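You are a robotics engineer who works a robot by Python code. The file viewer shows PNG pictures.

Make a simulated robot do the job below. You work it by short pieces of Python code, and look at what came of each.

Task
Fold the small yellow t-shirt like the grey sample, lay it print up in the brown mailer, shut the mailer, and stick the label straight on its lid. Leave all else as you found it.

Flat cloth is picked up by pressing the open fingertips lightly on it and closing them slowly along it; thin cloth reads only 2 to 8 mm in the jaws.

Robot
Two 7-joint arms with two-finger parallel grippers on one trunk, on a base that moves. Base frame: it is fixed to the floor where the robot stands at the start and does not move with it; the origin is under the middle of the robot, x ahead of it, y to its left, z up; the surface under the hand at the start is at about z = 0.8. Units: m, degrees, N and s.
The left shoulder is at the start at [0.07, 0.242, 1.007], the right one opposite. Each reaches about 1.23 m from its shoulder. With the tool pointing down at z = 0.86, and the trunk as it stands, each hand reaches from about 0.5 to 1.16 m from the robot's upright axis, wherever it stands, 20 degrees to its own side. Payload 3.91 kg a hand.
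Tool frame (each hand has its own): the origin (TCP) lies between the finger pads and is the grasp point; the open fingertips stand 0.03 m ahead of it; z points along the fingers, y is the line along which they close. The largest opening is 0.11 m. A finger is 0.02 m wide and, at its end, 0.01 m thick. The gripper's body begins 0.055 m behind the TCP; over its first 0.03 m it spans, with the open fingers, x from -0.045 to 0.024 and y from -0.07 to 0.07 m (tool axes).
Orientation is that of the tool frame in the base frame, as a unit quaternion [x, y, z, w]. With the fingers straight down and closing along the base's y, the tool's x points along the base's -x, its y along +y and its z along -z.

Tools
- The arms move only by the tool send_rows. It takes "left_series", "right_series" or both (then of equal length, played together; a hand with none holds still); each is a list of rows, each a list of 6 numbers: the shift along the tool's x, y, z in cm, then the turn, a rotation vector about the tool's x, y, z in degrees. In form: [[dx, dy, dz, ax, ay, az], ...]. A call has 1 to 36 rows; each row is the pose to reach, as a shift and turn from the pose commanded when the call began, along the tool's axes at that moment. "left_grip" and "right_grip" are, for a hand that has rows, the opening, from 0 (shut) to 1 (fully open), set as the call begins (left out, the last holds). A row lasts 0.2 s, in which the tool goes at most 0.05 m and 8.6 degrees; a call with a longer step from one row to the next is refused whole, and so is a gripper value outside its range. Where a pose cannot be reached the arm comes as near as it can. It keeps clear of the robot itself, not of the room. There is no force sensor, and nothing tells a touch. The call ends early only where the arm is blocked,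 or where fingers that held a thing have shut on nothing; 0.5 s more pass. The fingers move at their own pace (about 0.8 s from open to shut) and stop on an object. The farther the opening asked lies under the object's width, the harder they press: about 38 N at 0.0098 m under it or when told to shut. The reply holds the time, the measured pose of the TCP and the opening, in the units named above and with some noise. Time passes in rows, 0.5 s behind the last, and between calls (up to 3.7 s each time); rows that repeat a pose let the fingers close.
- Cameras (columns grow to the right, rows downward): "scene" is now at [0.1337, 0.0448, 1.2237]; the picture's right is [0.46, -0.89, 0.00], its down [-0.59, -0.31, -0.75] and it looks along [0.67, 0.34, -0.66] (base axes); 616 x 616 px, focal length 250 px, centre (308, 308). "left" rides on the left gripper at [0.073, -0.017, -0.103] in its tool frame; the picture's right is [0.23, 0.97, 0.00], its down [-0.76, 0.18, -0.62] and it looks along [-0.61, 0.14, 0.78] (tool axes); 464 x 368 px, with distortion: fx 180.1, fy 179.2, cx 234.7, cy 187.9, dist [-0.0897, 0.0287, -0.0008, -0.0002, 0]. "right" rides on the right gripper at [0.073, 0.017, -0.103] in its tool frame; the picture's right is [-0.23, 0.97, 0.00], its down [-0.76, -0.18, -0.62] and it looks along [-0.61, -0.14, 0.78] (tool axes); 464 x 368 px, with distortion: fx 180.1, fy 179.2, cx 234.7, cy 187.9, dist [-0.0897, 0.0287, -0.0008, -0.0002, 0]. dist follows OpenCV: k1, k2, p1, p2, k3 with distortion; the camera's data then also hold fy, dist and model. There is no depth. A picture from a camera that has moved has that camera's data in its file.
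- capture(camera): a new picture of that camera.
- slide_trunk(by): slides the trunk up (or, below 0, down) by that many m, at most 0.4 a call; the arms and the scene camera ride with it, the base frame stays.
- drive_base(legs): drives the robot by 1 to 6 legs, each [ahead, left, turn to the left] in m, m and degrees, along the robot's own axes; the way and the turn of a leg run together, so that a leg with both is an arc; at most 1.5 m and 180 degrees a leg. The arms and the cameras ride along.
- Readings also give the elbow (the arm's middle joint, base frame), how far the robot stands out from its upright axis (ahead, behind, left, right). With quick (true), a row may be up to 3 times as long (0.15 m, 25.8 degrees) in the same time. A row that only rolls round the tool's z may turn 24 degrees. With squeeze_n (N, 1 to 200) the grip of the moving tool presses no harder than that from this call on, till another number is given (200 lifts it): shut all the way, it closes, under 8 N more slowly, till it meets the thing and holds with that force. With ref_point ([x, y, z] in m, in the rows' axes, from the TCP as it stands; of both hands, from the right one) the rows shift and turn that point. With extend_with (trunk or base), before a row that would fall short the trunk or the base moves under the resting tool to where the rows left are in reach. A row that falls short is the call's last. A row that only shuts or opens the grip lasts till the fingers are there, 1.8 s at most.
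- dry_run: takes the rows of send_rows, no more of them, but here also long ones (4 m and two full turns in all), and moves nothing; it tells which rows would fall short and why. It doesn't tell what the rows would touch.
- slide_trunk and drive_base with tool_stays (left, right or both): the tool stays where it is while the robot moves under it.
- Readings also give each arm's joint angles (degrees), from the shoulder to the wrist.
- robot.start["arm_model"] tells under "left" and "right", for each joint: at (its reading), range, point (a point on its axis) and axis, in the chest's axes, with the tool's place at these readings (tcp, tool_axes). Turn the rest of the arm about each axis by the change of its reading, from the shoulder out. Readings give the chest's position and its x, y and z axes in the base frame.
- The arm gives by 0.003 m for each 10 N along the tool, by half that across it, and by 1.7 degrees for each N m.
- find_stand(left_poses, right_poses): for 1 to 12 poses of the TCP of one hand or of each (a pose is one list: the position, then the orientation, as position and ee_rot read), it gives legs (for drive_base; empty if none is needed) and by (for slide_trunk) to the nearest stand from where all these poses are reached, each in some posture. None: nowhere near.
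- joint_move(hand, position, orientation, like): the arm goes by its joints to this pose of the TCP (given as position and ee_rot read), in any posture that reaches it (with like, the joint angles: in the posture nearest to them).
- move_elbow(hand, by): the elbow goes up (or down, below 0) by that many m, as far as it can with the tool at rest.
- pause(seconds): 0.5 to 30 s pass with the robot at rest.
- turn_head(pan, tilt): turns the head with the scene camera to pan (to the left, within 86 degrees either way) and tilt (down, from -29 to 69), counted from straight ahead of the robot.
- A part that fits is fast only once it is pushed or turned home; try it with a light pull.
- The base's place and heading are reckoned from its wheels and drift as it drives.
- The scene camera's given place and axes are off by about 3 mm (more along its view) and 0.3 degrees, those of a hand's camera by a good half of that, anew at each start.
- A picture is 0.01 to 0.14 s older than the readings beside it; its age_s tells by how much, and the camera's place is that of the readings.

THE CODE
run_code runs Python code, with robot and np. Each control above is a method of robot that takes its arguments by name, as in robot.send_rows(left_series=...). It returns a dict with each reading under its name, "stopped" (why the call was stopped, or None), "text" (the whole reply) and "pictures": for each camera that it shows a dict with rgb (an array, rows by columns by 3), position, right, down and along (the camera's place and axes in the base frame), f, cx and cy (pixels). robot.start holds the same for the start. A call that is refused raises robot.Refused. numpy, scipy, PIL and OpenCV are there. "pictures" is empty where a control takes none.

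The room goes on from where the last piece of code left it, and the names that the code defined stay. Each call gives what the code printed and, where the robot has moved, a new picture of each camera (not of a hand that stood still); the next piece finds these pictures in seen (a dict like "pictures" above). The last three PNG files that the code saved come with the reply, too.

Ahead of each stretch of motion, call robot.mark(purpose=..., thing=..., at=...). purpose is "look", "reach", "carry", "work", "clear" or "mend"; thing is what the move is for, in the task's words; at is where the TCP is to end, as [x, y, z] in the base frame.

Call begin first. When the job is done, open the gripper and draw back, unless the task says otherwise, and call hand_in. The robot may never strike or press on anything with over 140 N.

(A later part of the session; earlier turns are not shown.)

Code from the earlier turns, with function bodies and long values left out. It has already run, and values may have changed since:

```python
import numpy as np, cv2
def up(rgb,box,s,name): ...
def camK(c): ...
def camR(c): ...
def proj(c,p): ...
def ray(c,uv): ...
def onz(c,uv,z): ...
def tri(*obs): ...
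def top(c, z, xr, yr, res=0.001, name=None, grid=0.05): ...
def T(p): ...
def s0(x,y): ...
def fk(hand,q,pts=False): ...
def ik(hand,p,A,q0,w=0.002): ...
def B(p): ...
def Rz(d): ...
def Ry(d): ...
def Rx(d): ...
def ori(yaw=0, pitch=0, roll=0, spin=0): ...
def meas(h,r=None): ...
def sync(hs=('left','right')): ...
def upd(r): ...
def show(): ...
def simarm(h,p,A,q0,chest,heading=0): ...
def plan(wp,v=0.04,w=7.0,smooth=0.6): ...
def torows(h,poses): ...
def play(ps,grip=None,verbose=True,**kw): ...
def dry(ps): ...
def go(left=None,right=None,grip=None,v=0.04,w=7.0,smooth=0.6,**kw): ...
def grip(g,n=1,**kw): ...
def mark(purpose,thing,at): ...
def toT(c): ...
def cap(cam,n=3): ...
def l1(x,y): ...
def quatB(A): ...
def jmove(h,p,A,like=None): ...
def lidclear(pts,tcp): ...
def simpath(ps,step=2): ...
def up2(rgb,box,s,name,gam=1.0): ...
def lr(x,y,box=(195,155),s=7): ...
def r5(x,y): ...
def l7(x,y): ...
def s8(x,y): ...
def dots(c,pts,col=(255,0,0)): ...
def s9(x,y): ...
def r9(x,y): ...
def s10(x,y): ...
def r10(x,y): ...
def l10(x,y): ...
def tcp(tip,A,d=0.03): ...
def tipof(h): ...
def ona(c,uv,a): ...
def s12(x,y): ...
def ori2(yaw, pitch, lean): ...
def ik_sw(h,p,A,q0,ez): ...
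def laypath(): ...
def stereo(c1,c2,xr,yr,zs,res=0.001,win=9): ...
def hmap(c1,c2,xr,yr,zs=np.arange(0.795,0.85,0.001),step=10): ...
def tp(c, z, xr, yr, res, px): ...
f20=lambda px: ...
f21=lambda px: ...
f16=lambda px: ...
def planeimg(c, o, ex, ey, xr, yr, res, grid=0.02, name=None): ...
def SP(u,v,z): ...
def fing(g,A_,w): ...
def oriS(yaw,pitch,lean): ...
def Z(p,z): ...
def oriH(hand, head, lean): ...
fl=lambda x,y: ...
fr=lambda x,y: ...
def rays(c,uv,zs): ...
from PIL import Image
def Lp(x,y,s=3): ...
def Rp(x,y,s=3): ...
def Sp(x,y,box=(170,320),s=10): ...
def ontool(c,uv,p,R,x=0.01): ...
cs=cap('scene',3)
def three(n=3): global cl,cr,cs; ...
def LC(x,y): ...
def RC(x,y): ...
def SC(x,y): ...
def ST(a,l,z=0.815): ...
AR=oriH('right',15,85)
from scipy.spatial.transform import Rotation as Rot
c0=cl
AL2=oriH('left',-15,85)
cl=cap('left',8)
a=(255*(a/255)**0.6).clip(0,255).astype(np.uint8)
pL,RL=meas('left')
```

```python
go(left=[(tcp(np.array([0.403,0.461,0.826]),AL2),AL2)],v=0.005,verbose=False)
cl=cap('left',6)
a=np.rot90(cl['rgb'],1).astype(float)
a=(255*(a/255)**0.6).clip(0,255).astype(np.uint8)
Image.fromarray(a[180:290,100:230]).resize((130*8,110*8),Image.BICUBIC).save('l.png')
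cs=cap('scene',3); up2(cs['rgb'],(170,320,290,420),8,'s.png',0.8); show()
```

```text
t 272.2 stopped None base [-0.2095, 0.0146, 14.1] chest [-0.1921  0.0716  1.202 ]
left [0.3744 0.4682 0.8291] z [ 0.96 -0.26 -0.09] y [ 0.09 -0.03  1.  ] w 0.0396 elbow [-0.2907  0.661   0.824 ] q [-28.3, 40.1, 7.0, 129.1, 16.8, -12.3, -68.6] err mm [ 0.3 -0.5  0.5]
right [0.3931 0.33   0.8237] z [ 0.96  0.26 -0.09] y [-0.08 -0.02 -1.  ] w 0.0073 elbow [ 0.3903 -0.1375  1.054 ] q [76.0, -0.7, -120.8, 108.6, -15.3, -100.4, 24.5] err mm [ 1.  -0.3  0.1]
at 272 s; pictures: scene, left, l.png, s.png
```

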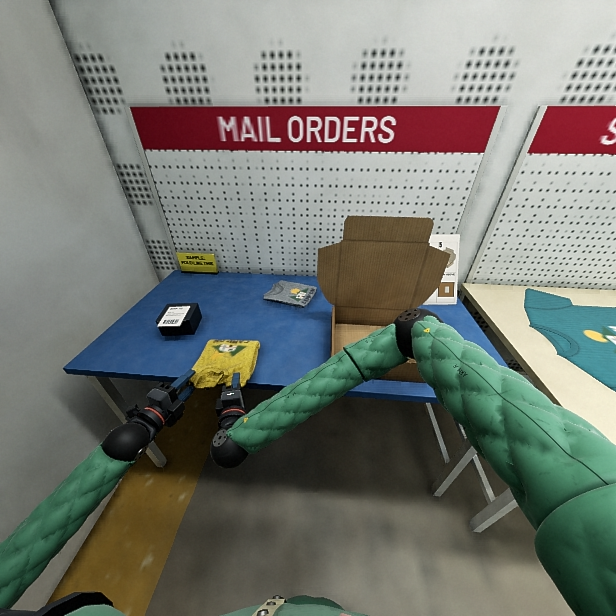

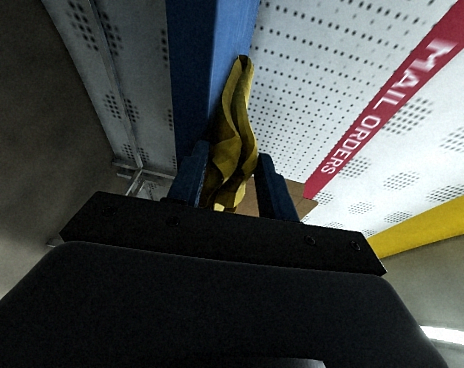

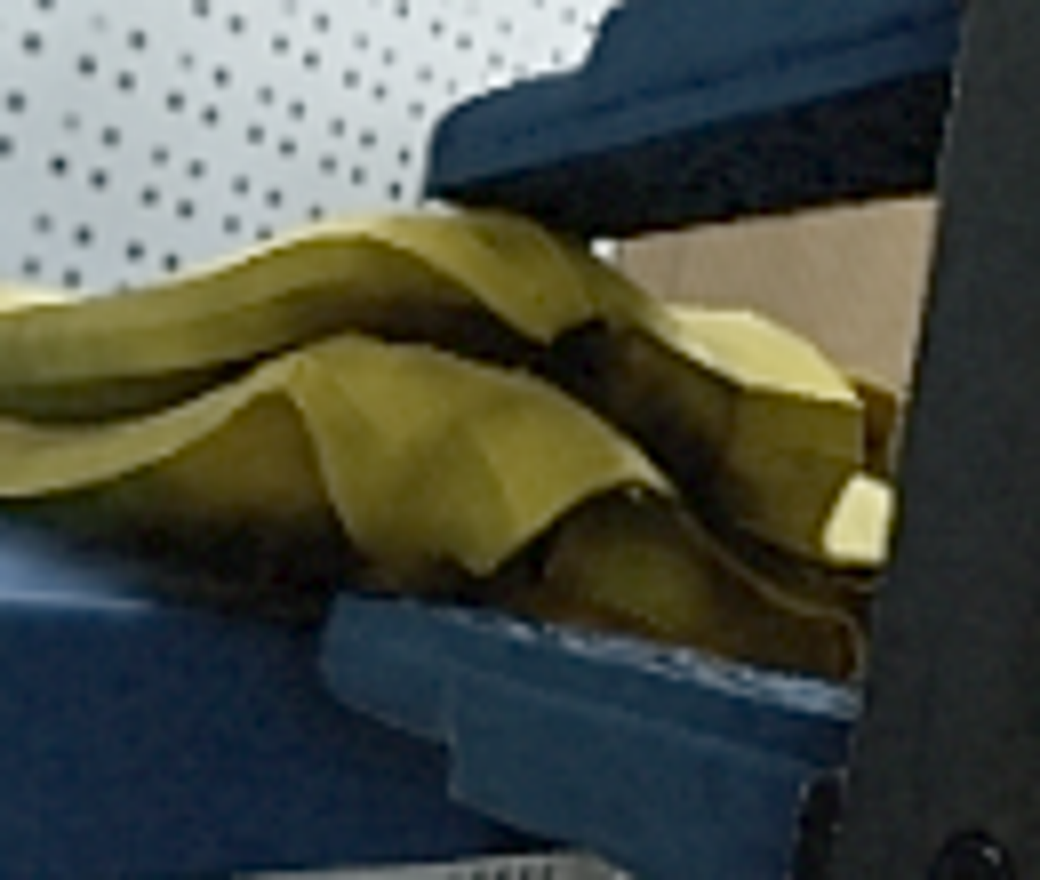

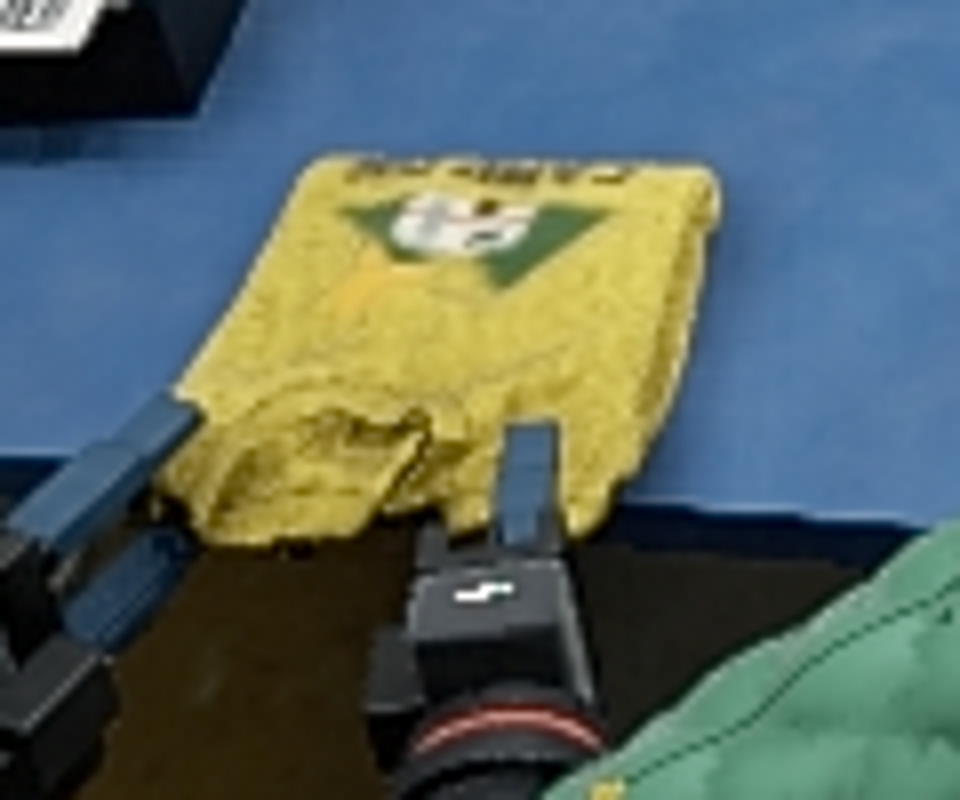

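```python
go(left=[(tcp(np.array([0.407,0.458,0.826]),AL2),AL2),(tcp(np.array([0.409,0.457,0.826]),AL2),AL2)],grip={'left':0.0},v=0.0015,verbose=False)
show()
cl=cap('left',6)
a=np.rot90(cl['rgb'],1).astype(float)
a=(255*(a/255)**0.6).clip(0,255).astype(np.uint8)
Image.fromarray(a[180:290,100:230]).resize((130*8,110*8),Image.BICUBIC).save('l.png')
cs=cap('scene',3); up2(cs['rgb'],(170,320,290,420),8,'s.png',0.8)
```

```text
t 275.5 stopped None base [-0.2095, 0.0146, 14.1] chest [-0.192   0.0717  1.202 ]
left [0.3806 0.4646 0.829 ] z [ 0.96 -0.26 -0.09] y [ 0.09 -0.02  1.  ] w 0.0076 elbow [-0.2839  0.6593  0.819 ] q [-27.2, 39.9, 6.2, 128.8, 16.7, -12.7, -68.4] err mm [ 0.5 -0.1  0.4]
right [0.3931 0.3301 0.8236] z [ 0.96  0.26 -0.09] y [-0.08 -0.02 -1.  ] w 0.0073 elbow [ 0.3903 -0.1375  1.054 ] q [76.0, -0.7, -120.8, 108.6, -15.3, -100.4, 24.5] err mm [ 1.  -0.2 -0. ]
at 275 s; pictures: scene, left, l.png, s.png
```

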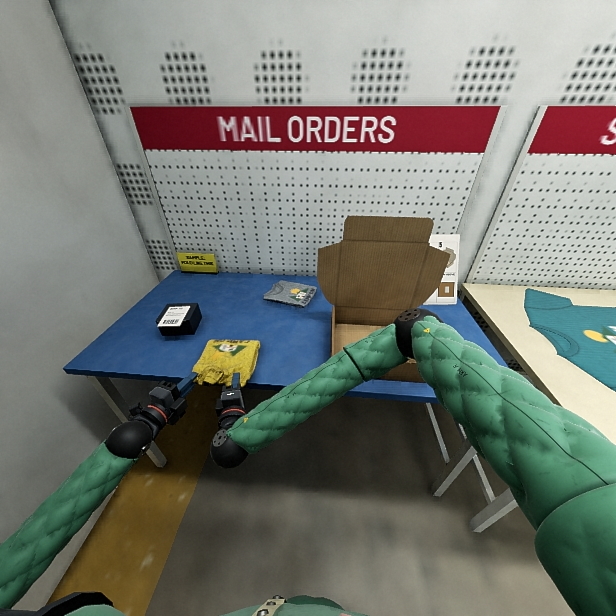

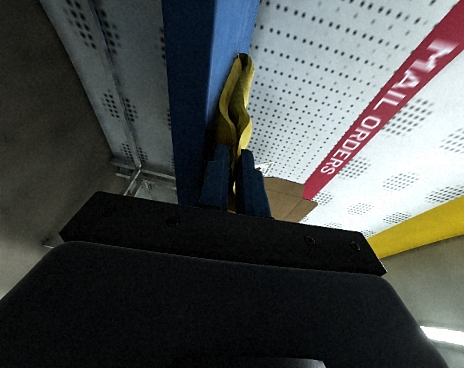

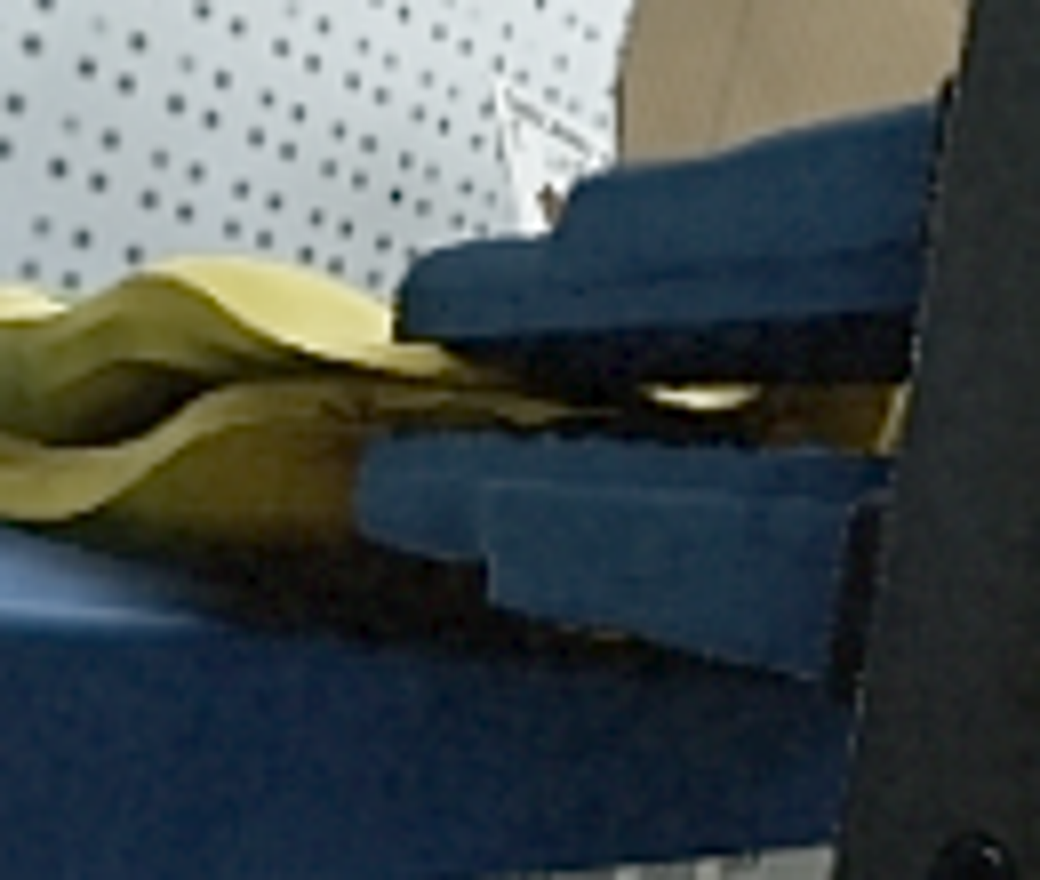

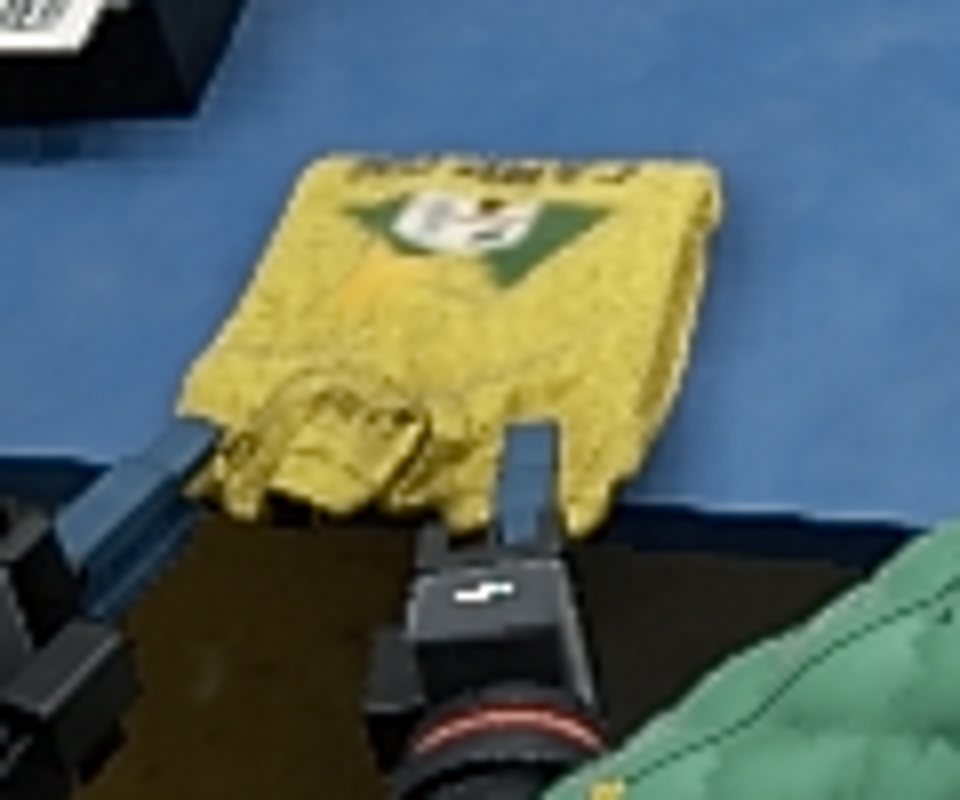

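```python
R0={'left':AL2.copy(),'right':AR.copy()}
def RY(d): return Rot.from_euler('y',d,degrees=True).as_matrix()
def pair(C,th,sep=0.127,skew=0.0):
    out={}
    for h,s in (('left',1),('right',-1)):
        A=RY(85-th)@R0[h]
        tip=np.array(C,float)+np.array([0,s*sep/2,0])+RY(85-th)@np.array([-s*skew/2,0,0])
        out[h]=(tcp(tip,A),A)
    return out
def pairs(lst):
    P=[pair(*x) for x in lst]
    return {h:[p[h] for p in P] for h in ('left','right')}
carry=[((0.428,0.3975,0.868),77,0.123,0.008),((0.475,0.39,0.95),55,0.127,0.004),((0.53,0.35,1.03),35,0.127,0.003),((0.56,0.22,1.095),25,0.127,0.003),((0.575,0.05,1.10),25,0.127,0.003),((0.60,-0.093,1.09),28,0.127,0.003)]
ps=plan(pairs(carry),v=0.03,w=5)
print(len(ps['left']))
r=dry(ps); print(r['text'][:600]); simpath(ps)
print(np.round(robot.start['arm_model']['left']['range'],0))
```

```text
28
dry: 28 rows; every row is in reach
every row is in reach
left q [  62.   13.  -48.  105.   46. -104.  -31.] elbow [0.36 0.4  0.98] lid clear 0.079 ik err 0.0 lmax 0.78
right q [ 85.  56. -75. 113.  77. -73. -37.] elbow [ 0.2  -0.6   1.18] lid clear 0.078 ik err 0.0 lmax 0.3
[[ -66.  170.]
 [ -23.  147.]
 [-147.  147.]
 [   2.  144.]
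 [-164.  164.]
 [-115.  115.]
 [-172.  172.]]
at 275 s; pictures: scene
```

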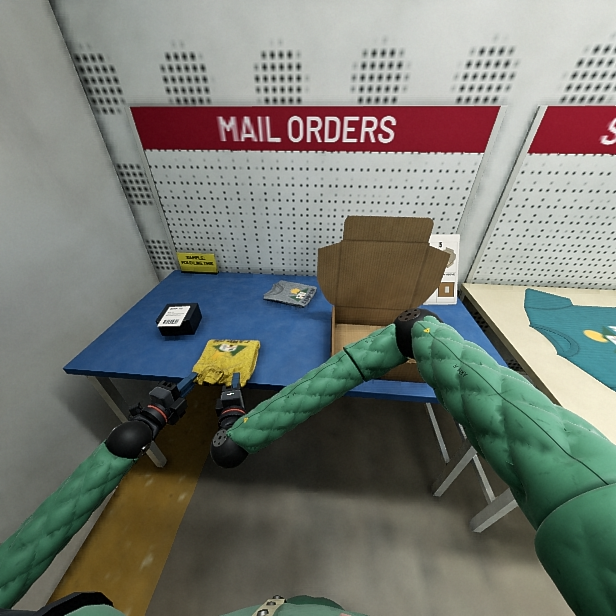

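```python
mark('carry','folded yellow t-shirt to the mailer',pair((0.565,-0.093,0.845),15)['left'][0])
ps=plan(pairs(carry[:3]),v=0.025,w=5)
play(ps)
cl=cap('left',3); cr=cap('right',3); cs=cap('scene',3)
Image.fromarray(np.hstack([cl['rgb'],cr['rgb']]).astype(np.uint8)).resize((464*3,368*3//2),Image.LANCZOS).save('l.png')
up2(cs['rgb'],(170,230,330,400),6,'s.png',0.8)
```

```text
t 278.5 stopped None base [-0.2095, 0.0146, 14.0] chest [-0.1882  0.0711  1.1985]
left [0.5123 0.421  1.0551] z [ 0.55 -0.26 -0.79] y [ 0.82 -0.03  0.58] w 0.0073 elbow [0.0694 0.7618 0.977 ] q [35.0, 58.3, -20.4, 124.8, 64.3, -83.5, -52.3] err mm [-0.2 -0.3  0.2]
right [0.5147 0.2783 1.0531] z [ 0.56  0.26 -0.79] y [-0.81 -0.02 -0.58] w 0.0073 elbow [ 0.4033 -0.2758  1.183 ] q [88.0, 14.4, -86.8, 109.4, 52.8, -80.2, 0.8] err mm [ 0.3 -0.4  0.5]
at 279 s; pictures: scene, right, left, l.png, s.png
```

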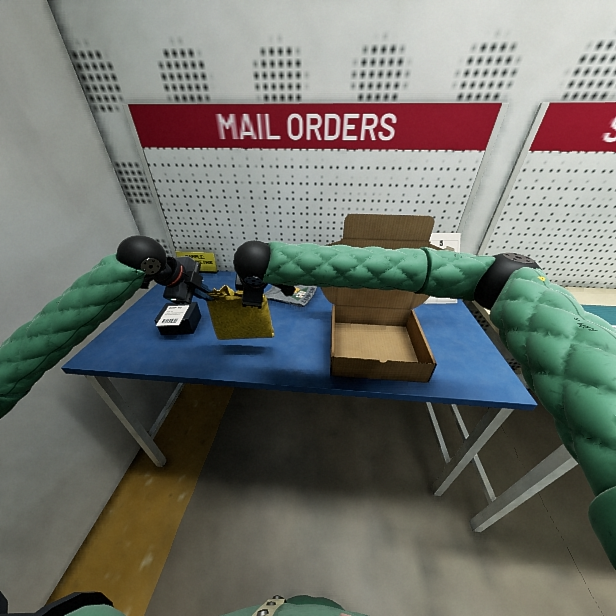

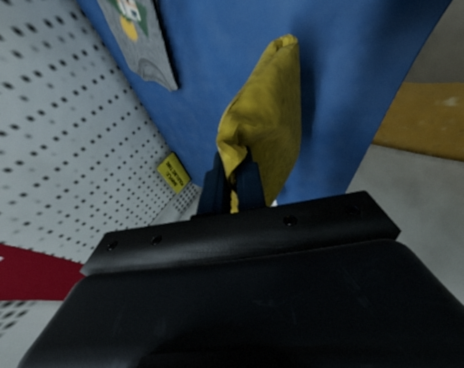

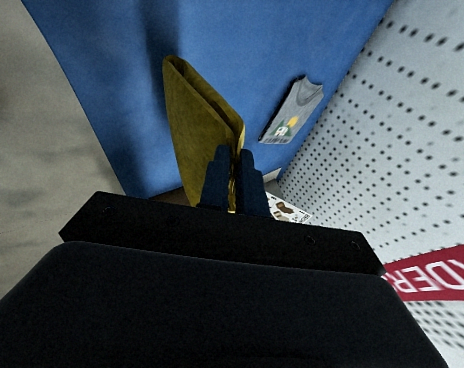

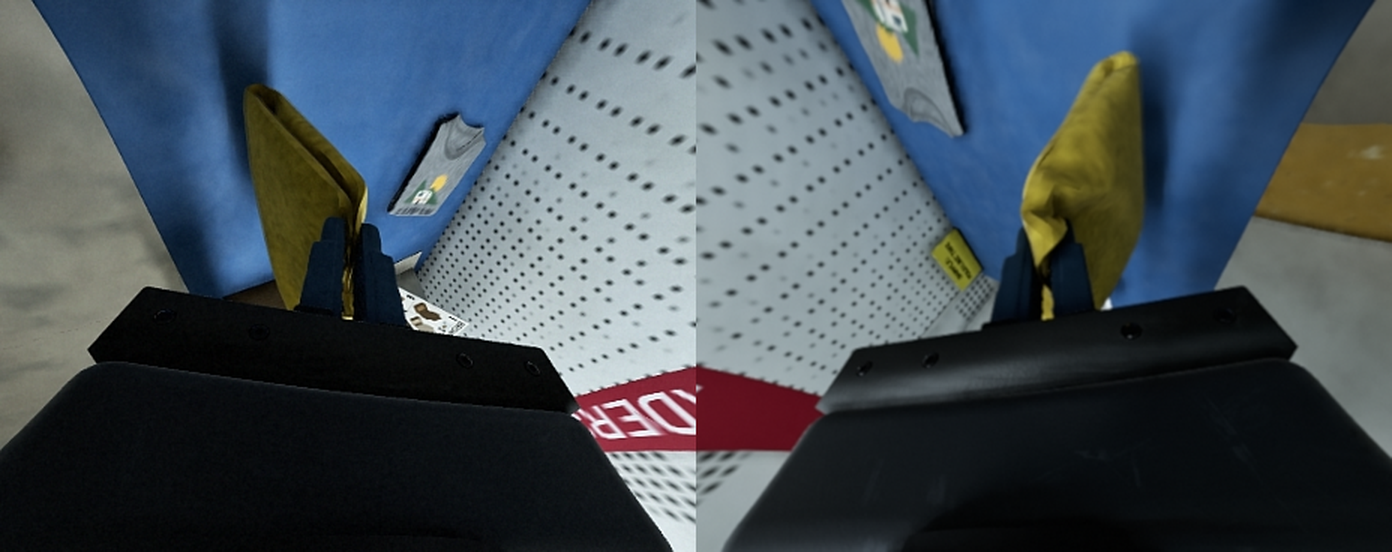

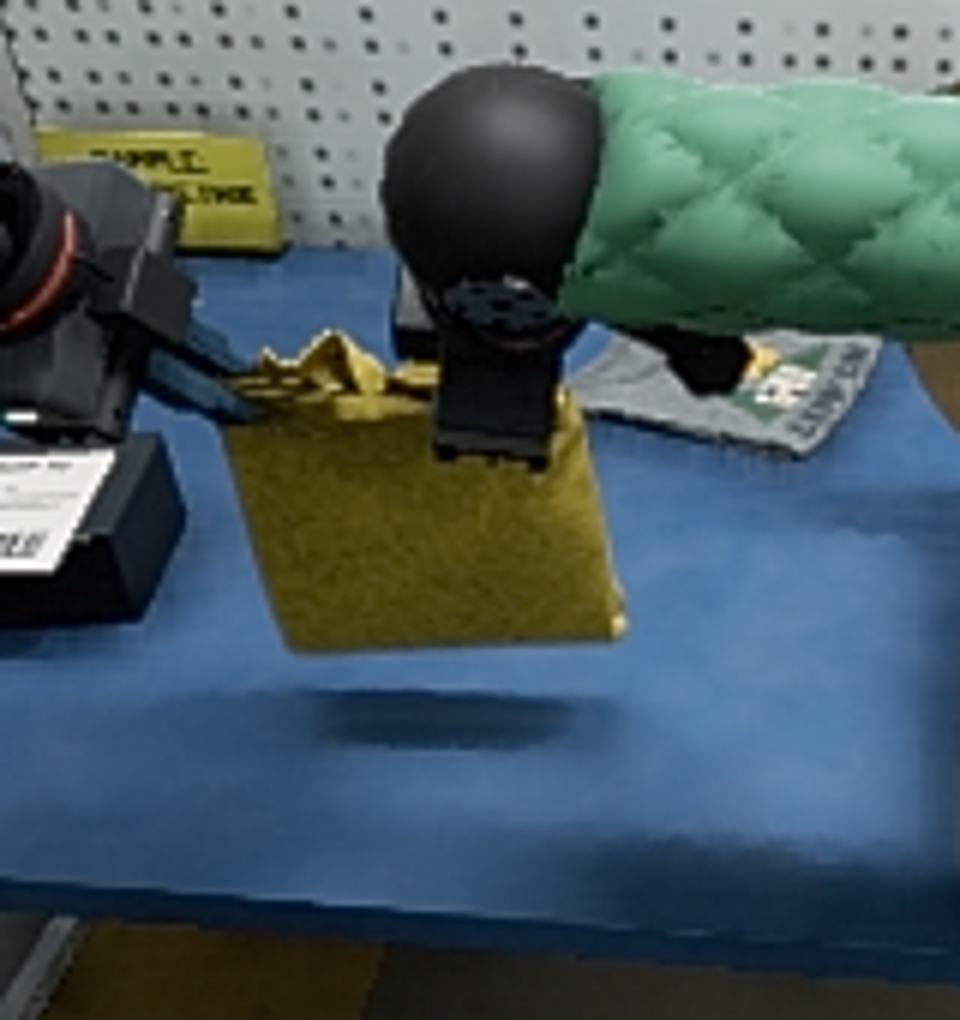

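```python
def S6(x,y): return Sp(x,y,(170,230),6)
def H(x,y): return ((x+.5)/1.5-.5,(y+.5)/1.5-.5)
print('bottom L',tri((cl,H(255,86)),(cs,S6(295,650))))
print('bottom R',tri((cr,H(1125-696,53)),(cs,S6(622,632))))
up2(cs['rgb'],(310,270,450,390),8,'s.png',0.8)
```

```text
bottom L (array([0.53507329, 0.42602277, 0.86399295]), [0.002534076422946704, 0.002534076422946675])
bottom R (array([0.5455342 , 0.24134495, 0.885015  ]), [0.0012305356449106204, 0.0012305356449106104])
at 279 s; pictures: s.png
```

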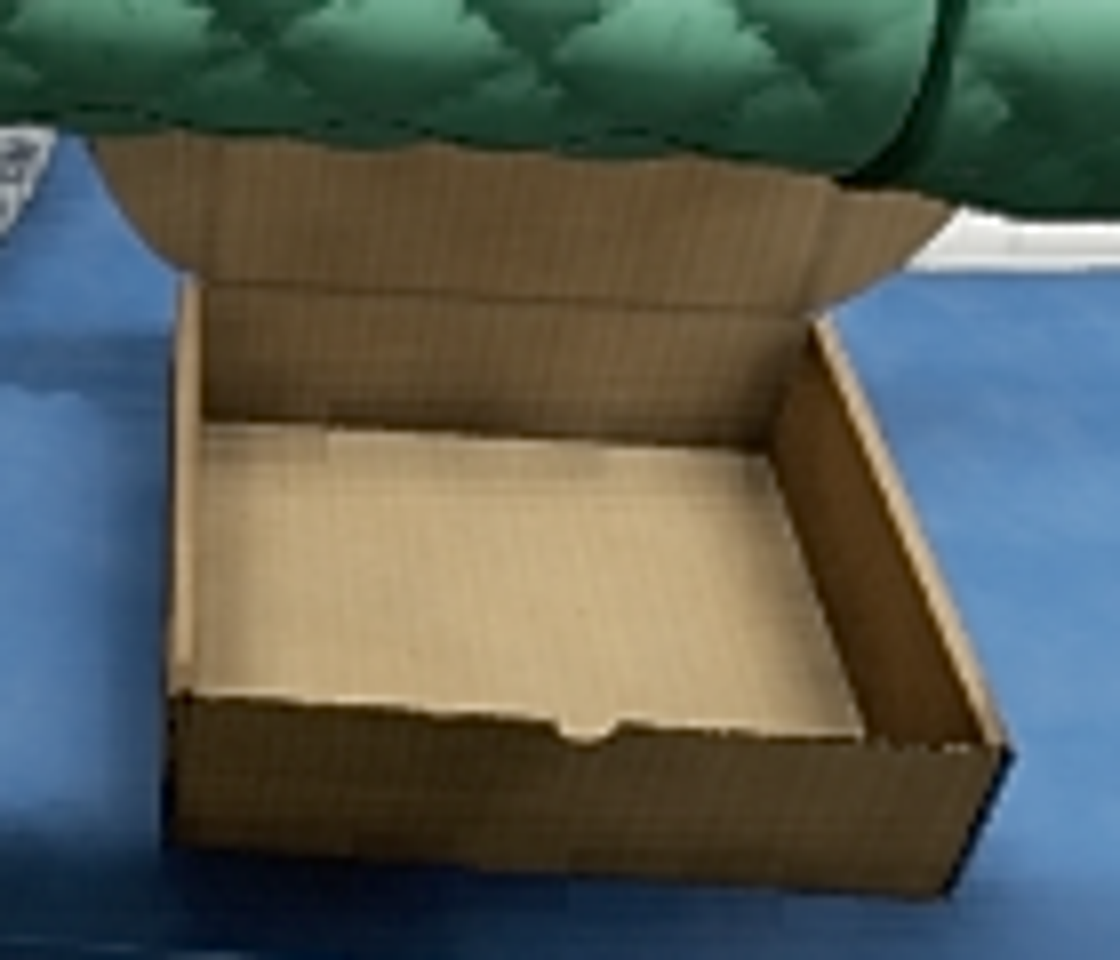

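```python
def S8(x,y): return Sp(x,y,(310,270),8)
for nm,xy,z in [('front bottom L',(168,845),0.8),('front bottom R',(948,897),0.8),('front top L',(170,692),0.887),('front top R',(1012,752),0.887),('hinge L',(200,282),0.888),('hinge R',(812,320),0.888),('floor back L',(205,422),0.804),('floor back R',(768,452),0.804)]:
    print(nm,np.round(onz(cs,S8(*xy),z),4))
```

```text
front bottom L [0.4698 0.0521 0.8   ]
front bottom R [ 0.4715 -0.2447  0.8   ]
front top L [0.4677 0.0562 0.887 ]
front top R [ 0.4656 -0.2411  0.887 ]
hinge L [0.7307 0.0456 0.888 ]
hinge R [ 0.7257 -0.2347  0.888 ]
floor back L [0.7308 0.0377 0.804 ]
floor back R [ 0.7323 -0.2353  0.804 ]
at 279 s; pictures: none, as the robot has not moved
```

```python
carry2=[((0.555,0.24,1.085),28,0.127,0.012),((0.575,0.06,1.095),28,0.127,0.015),((0.615,-0.085,1.085),33,0.127,0.015),((0.67,-0.093,1.03),39,0.127,0.015),((0.688,-0.093,0.978),40,0.127,0.015)]
ps=plan(pairs(carry2),v=0.03,w=5)
r=dry(ps); print(r['text'][:300]); simpath(ps)
lay=[((0.678,-0.093,0.952),40,0.127,0.015),((0.625,-0.093,0.895),32,0.127,0.015),((0.572,-0.093,0.842),18,0.127,0.012)]
ps2=plan(pairs(carry2+lay),v=0.04,w=6)
r=dry(ps2); print(r['text'][:300]); simpath(ps2)
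```

```text
dry: 22 rows; every row is in reach
every row is in reach
left q [ 58.  16. -55.  99.  33. -84. -35.] elbow [0.34 0.43 0.94] lid clear 0.001 ik err 0.0 lmax 0.76
right q [ 78.  53. -82. 106.  59. -55. -37.] elbow [ 0.22 -0.59  1.13] lid clear -0.01 ik err 0.0 lmax 0.24
dry: 22 rows; every row is in reach
every row is in reach
left q [ 49.  17. -56. 103.  44. -92. -30.] elbow [0.29 0.44 0.87] lid clear -0.05 ik err 0.0 lmax 0.76
right q [ 73.  55. -86. 110.  71. -62. -36.] elbow [ 0.2 -0.6  1.1] lid clear -0.05 ik err 0.0 lmax 0.23
at 279 s; pictures: scene
```

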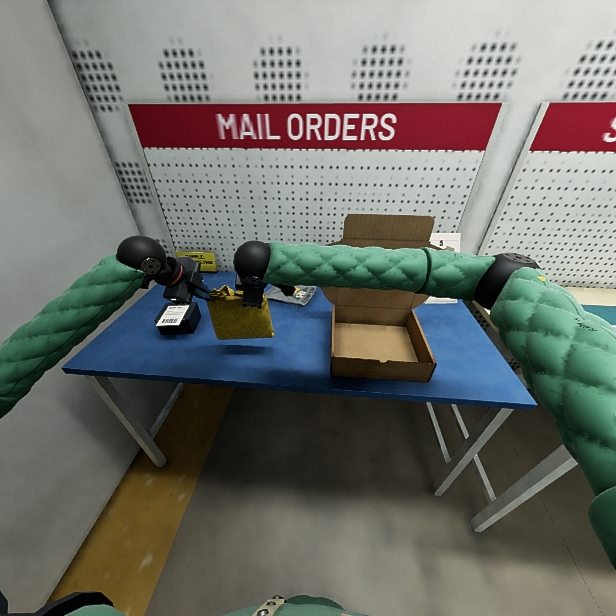

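```python
def boxpts(x,y,z,n=(4,7,4)):
    g=np.array(np.meshgrid(np.linspace(*x,n[0]),np.linspace(*y,n[1]),np.linspace(*z,n[2]))).reshape(3,-1).T
    return g
def handpts(h,w=0.008):
    s=-1 if h=='left' else 1
    P={'fingers':np.vstack([boxpts((-.01,.01),(sg*w/2,sg*(w/2+.009)),(0,.03),(2,2,4)) for sg in (1,-1)]+[boxpts((-.012,.012),(sg*w/2,sg*(w/2+.016)),(-.055,0),(2,2,6)) for sg in (1,-1)]),
       'body':boxpts((-.045,.024),(-.07,.07),(-.085,-.055),(8,15,4)),
       'body2':boxpts((-.045,.045),(-.06,.06),(-.16,-.085),(6,9,6)),
       'cam':boxpts((.04,.098),(s*.017-.028,s*.017+.028),(-.14,-.09),(5,5,5))}
    return P
def boxdist(P,lo,hi):
    d=np.maximum(np.maximum(np.array(lo)-P,P-np.array(hi)),0); return np.linalg.norm(d,axis=1).min()
MAIL={'lid':((0.722,-0.305,0.80),(0.735,0.118,1.222)),'front':((0.464,-0.245,0.8),(0.472,0.055,0.888)),'lwall':((0.464,0.04,0.8),(0.73,0.055,0.888)),'rwall':((0.464,-0.246,0.8),(0.73,-0.232,0.888))}
def clearance(poses,obst=MAIL,w=0.008):
    for h,lst in poses.items():
        best={}
        for p,R in lst:
            for nm,P in handpts(h,w).items():
                W=P@R.T+p
                for on,(lo,hi) in obst.items():
                    d=boxdist(W,lo,hi)
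                    if d<best.get(on,(9,))[0]: best[on]=(round(float(d),3),nm)
        print(h,best)
print(type(ps2['left'][0]),len(ps2['left'][0]))
clearance(ps2)
```

```text
<class 'tuple'> 2
left {'lid': (0.034, 'fingers'), 'front': (0.013, 'body'), 'lwall': (0.025, 'body'), 'rwall': (0.184, 'body')}
right {'lid': (0.024, 'fingers'), 'front': (0.012, 'body'), 'lwall': (0.177, 'body'), 'rwall': (0.025, 'body2')}
at 279 s; pictures: none, as the robot has not moved
```

```python
play(ps)
def views(box=(300,220,470,400),s=6):
    global cl,cr,cs
    cl=cap('left',3); cr=cap('right',3); cs=cap('scene',3)
    g=lambda x:(255*(x/255.)**0.75).clip(0,255).astype(np.uint8)
    Image.fromarray(g(cl['rgb'][:250])).resize((464*3,250*3),Image.LANCZOS).save('l.png')
    Image.fromarray(g(cr['rgb'][:250])).resize((464*3,250*3),Image.LANCZOS).save('r.png')
    up2(cs['rgb'],box,s,'s.png',0.8)
def H3(x,y): return ((x+.5)/3-.5,(y+.5)/3-.5)
views()
```

```text
t 284.9 stopped None base [-0.2095, 0.0146, 14.0] chest [-0.1865  0.0638  1.1985]
left [ 0.6642 -0.0215  1.005 ] z [ 0.62 -0.26 -0.74] y [ 0.77 -0.02  0.64] w 0.0073 elbow [0.3371 0.4467 0.959 ] q [60.6, 18.1, -57.5, 100.7, 34.7, -83.4, -33.1] err mm [ 0.1  0.2 -0.6]
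right [ 0.6751 -0.1643  0.9953] z [ 0.62  0.26 -0.74] y [-0.76 -0.02 -0.64] w 0.0073 elbow [ 0.2172 -0.588   1.138 ] q [79.1, 53.4, -81.8, 107.2, 58.7, -55.8, -36.0] err mm [ 0.4 -0.1  0.3]
at 285 s; pictures: scene, right, left, l.png, r.png, s.png
```

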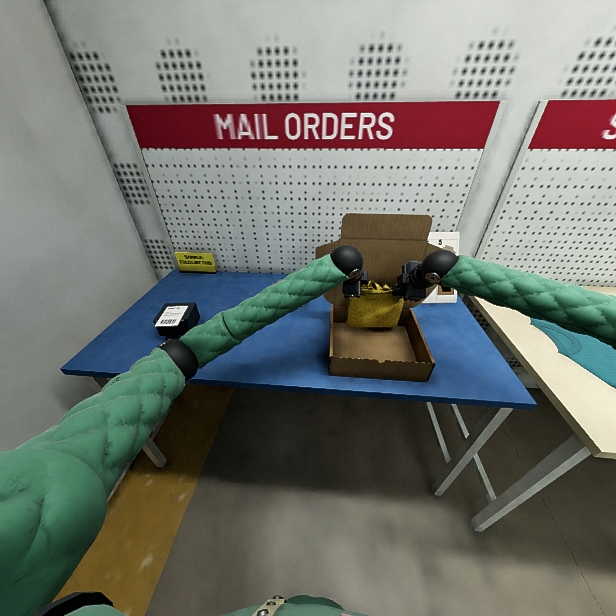

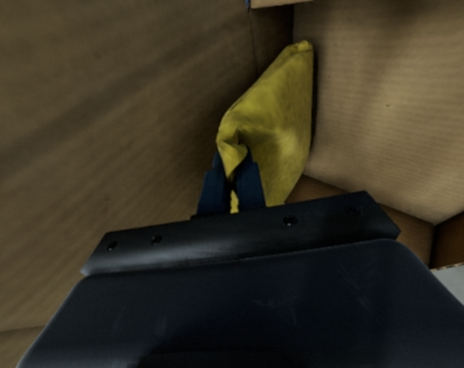

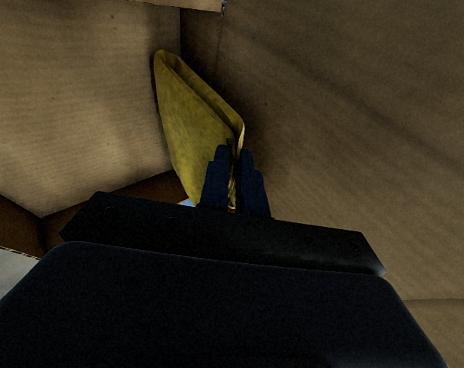

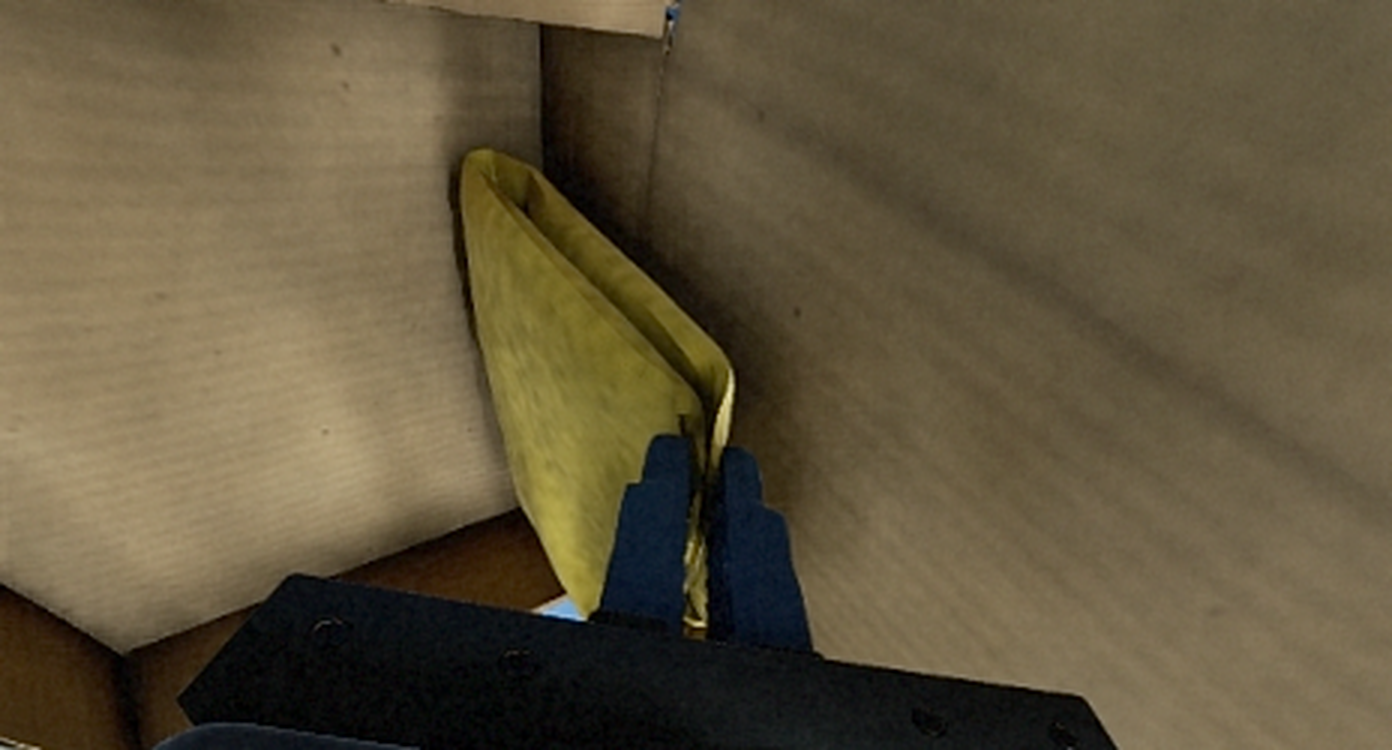

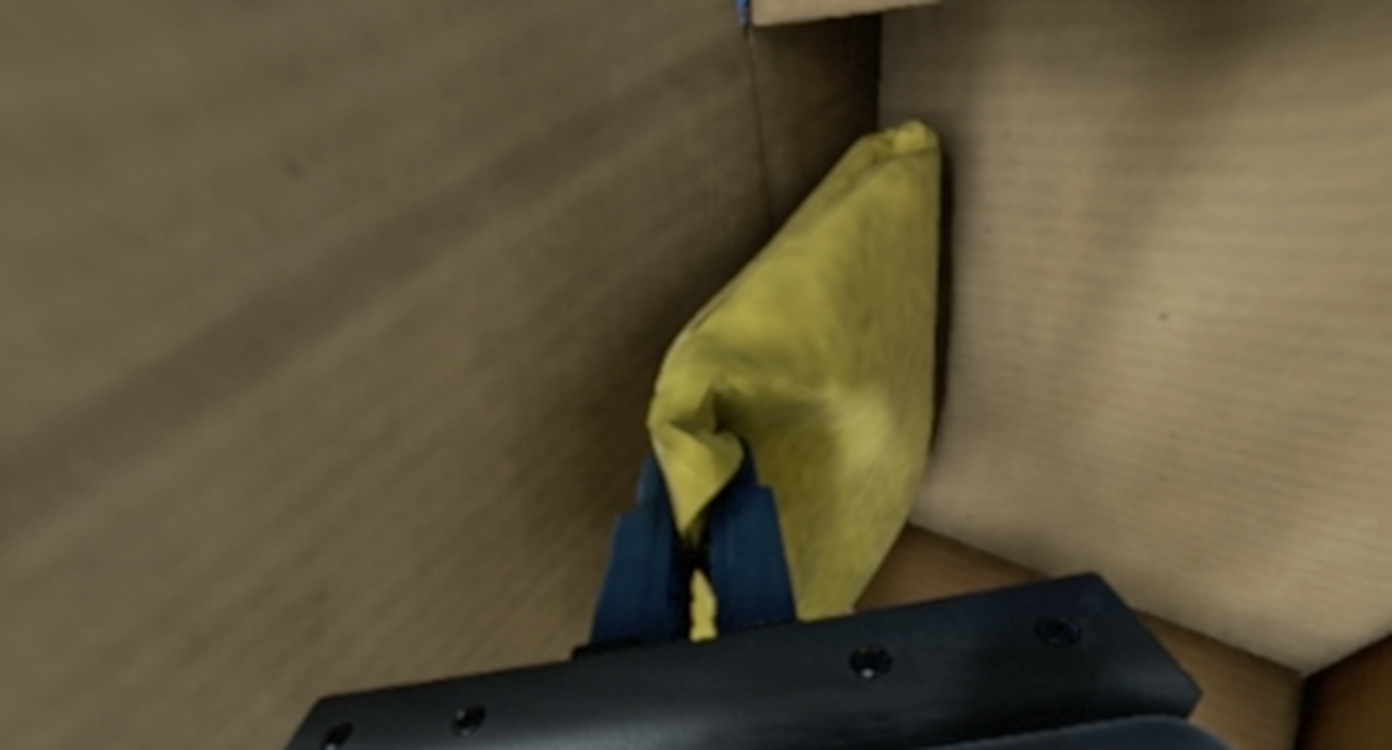

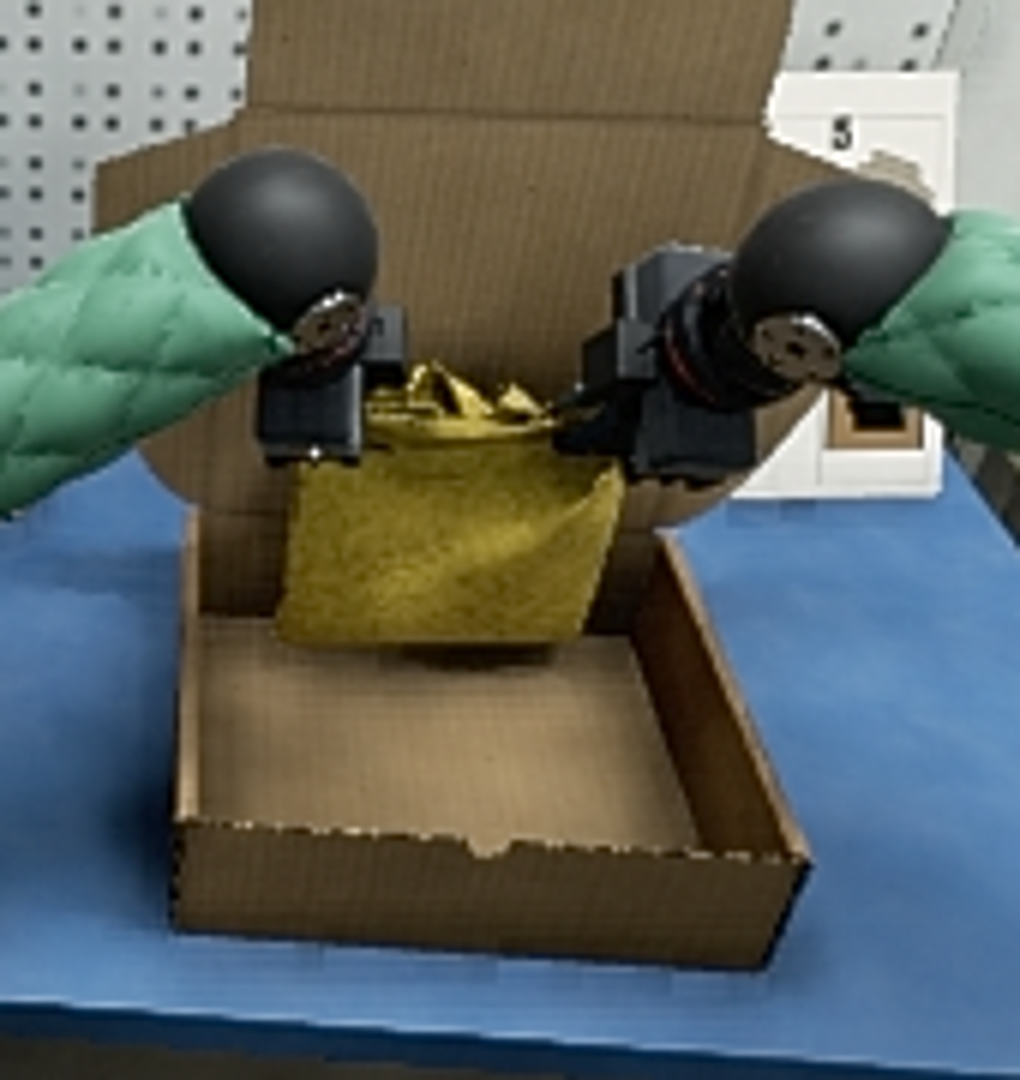

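```python
def SB(x,y): return Sp(x,y,(300,220),6)
print('bottom L',tri((cl,H3(480,152)),(cs,SB(278,638))))
print('bottom R',tri((cr,H3(920,125)),(cs,SB(580,640))))
print('floor back (left cam)',onz(cl,H3(542,30),0.804),onz(cl,H3(542,160),0.804))
print('floor back (right cam)',onz(cr,H3(880,20),0.804),onz(cr,H3(878,120),0.804))
print('floor front R corner (left cam)',onz(cl,H3(125,652),0.804),'front L (right cam)',onz(cr,H3(1305,675),0.804))
print('floor right wall',onz(cl,H3(520,510),0.804),'left wall',onz(cr,H3(912,522),0.804))
print('lwall top back inner',tri((cl,H3(663,38)),(cs,SB(200,512))),'rwall top back inner',tri((cr,H3(753,26)),(cs,SB(660,535))))
c_l1,c_r1=cl,cr
```

```text
bottom L (array([ 0.68657665, -0.00507452,  0.82348699]), [0.0011780319082420148, 0.0011780319082420043])
bottom R (array([ 0.69928307, -0.19432435,  0.82392097]), [0.0010989475271172863, 0.0010989475271173004])
floor back (left cam) [0.7219852 0.0289623 0.804    ] [ 0.72046738 -0.01418403  0.804     ]
floor back (right cam) [ 0.72410387 -0.22064524  0.804     ] [ 0.72357389 -0.19101678  0.804     ]
floor front R corner (left cam) [ 0.46388955 -0.2305422   0.804     ] front L (right cam) [0.4671763  0.04605231 0.804     ]
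floor right wall [ 0.69490943 -0.23489238  0.804     ] left wall [0.68837018 0.04078442 0.804     ]
lwall top back inner (array([0.70938208, 0.04718138, 0.90124054]), [0.0003125392764307554, 0.0003125392764307102]) rwall top back inner (array([ 0.72304229, -0.23501418,  0.88819839]), [0.0028513446759147487, 0.002851344675914665])
at 285 s; pictures: none, as the robot has not moved
```

```python
def pairz(C,th,sep=0.127,dz=0.012,da=0.0):
    out={}
    for h,s in (('left',1),('right',-1)):
        A=RY(85-th)@R0[h]
        tip=np.array(C,float)+np.array([s*da/2,s*sep/2,s*dz/2])
        out[h]=(tcp(tip,A),A)
    return out
def pairsz(lst):
    P=[pairz(*x) for x in lst]
    return {h:[p[h] for p in P] for h in ('left','right')}
MAIL['front']=((0.459,-0.245,0.8),(0.468,0.055,0.888))
lay=[((0.691,-0.091,0.960),39,0.127,0.012,0.0),((0.672,-0.091,0.942),37,0.127,0.012,0.0),((0.618,-0.091,0.892),28,0.127,0.010,-0.002),((0.564,-0.091,0.844),16,0.127,0.006,-0.006)]
ps=plan(pairsz(lay),v=0.014,w=4,smooth=0.4)
clearance(ps); r=dry(ps); print(r['text'][:80])
mark('carry','folded yellow t-shirt into the mailer',ps['left'][-1][0])
play(ps)
views()
```

```text
left {'lid': (0.022, 'fingers'), 'front': (0.014, 'body'), 'lwall': (0.024, 'body'), 'rwall': (0.187, 'body')}
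right {'lid': (0.018, 'fingers'), 'front': (0.013, 'body'), 'lwall': (0.176, 'body'), 'rwall': (0.032, 'body')}
dry: 15 rows; every row is in reach
every row is in reach
t 288.5 stopped None base [-0.2095, 0.0146, 14.1] chest [-0.1875  0.0635  1.2008]
left [ 0.5532 -0.0202  0.8745] z [ 0.26 -0.26 -0.93] y [ 0.96 -0.02  0.27] w 0.0073 elbow [0.2886 0.4547 0.887 ] q [50.8, 19.0, -57.7, 104.5, 47.4, -92.0, -27.6] err mm [ 0.1 -0.5 -0.4]
right [ 0.5594 -0.1627  0.8688] z [ 0.27  0.26 -0.93] y [-0.96 -0.02 -0.28] w 0.0073 elbow [ 0.1932 -0.6016  1.11  ] q [73.9, 55.6, -86.4, 111.7, 72.3, -62.9, -35.4] err mm [ 0.3 -0.4 -0.1]
at 289 s; pictures: scene, right, left, l.png, r.png, s.png
```

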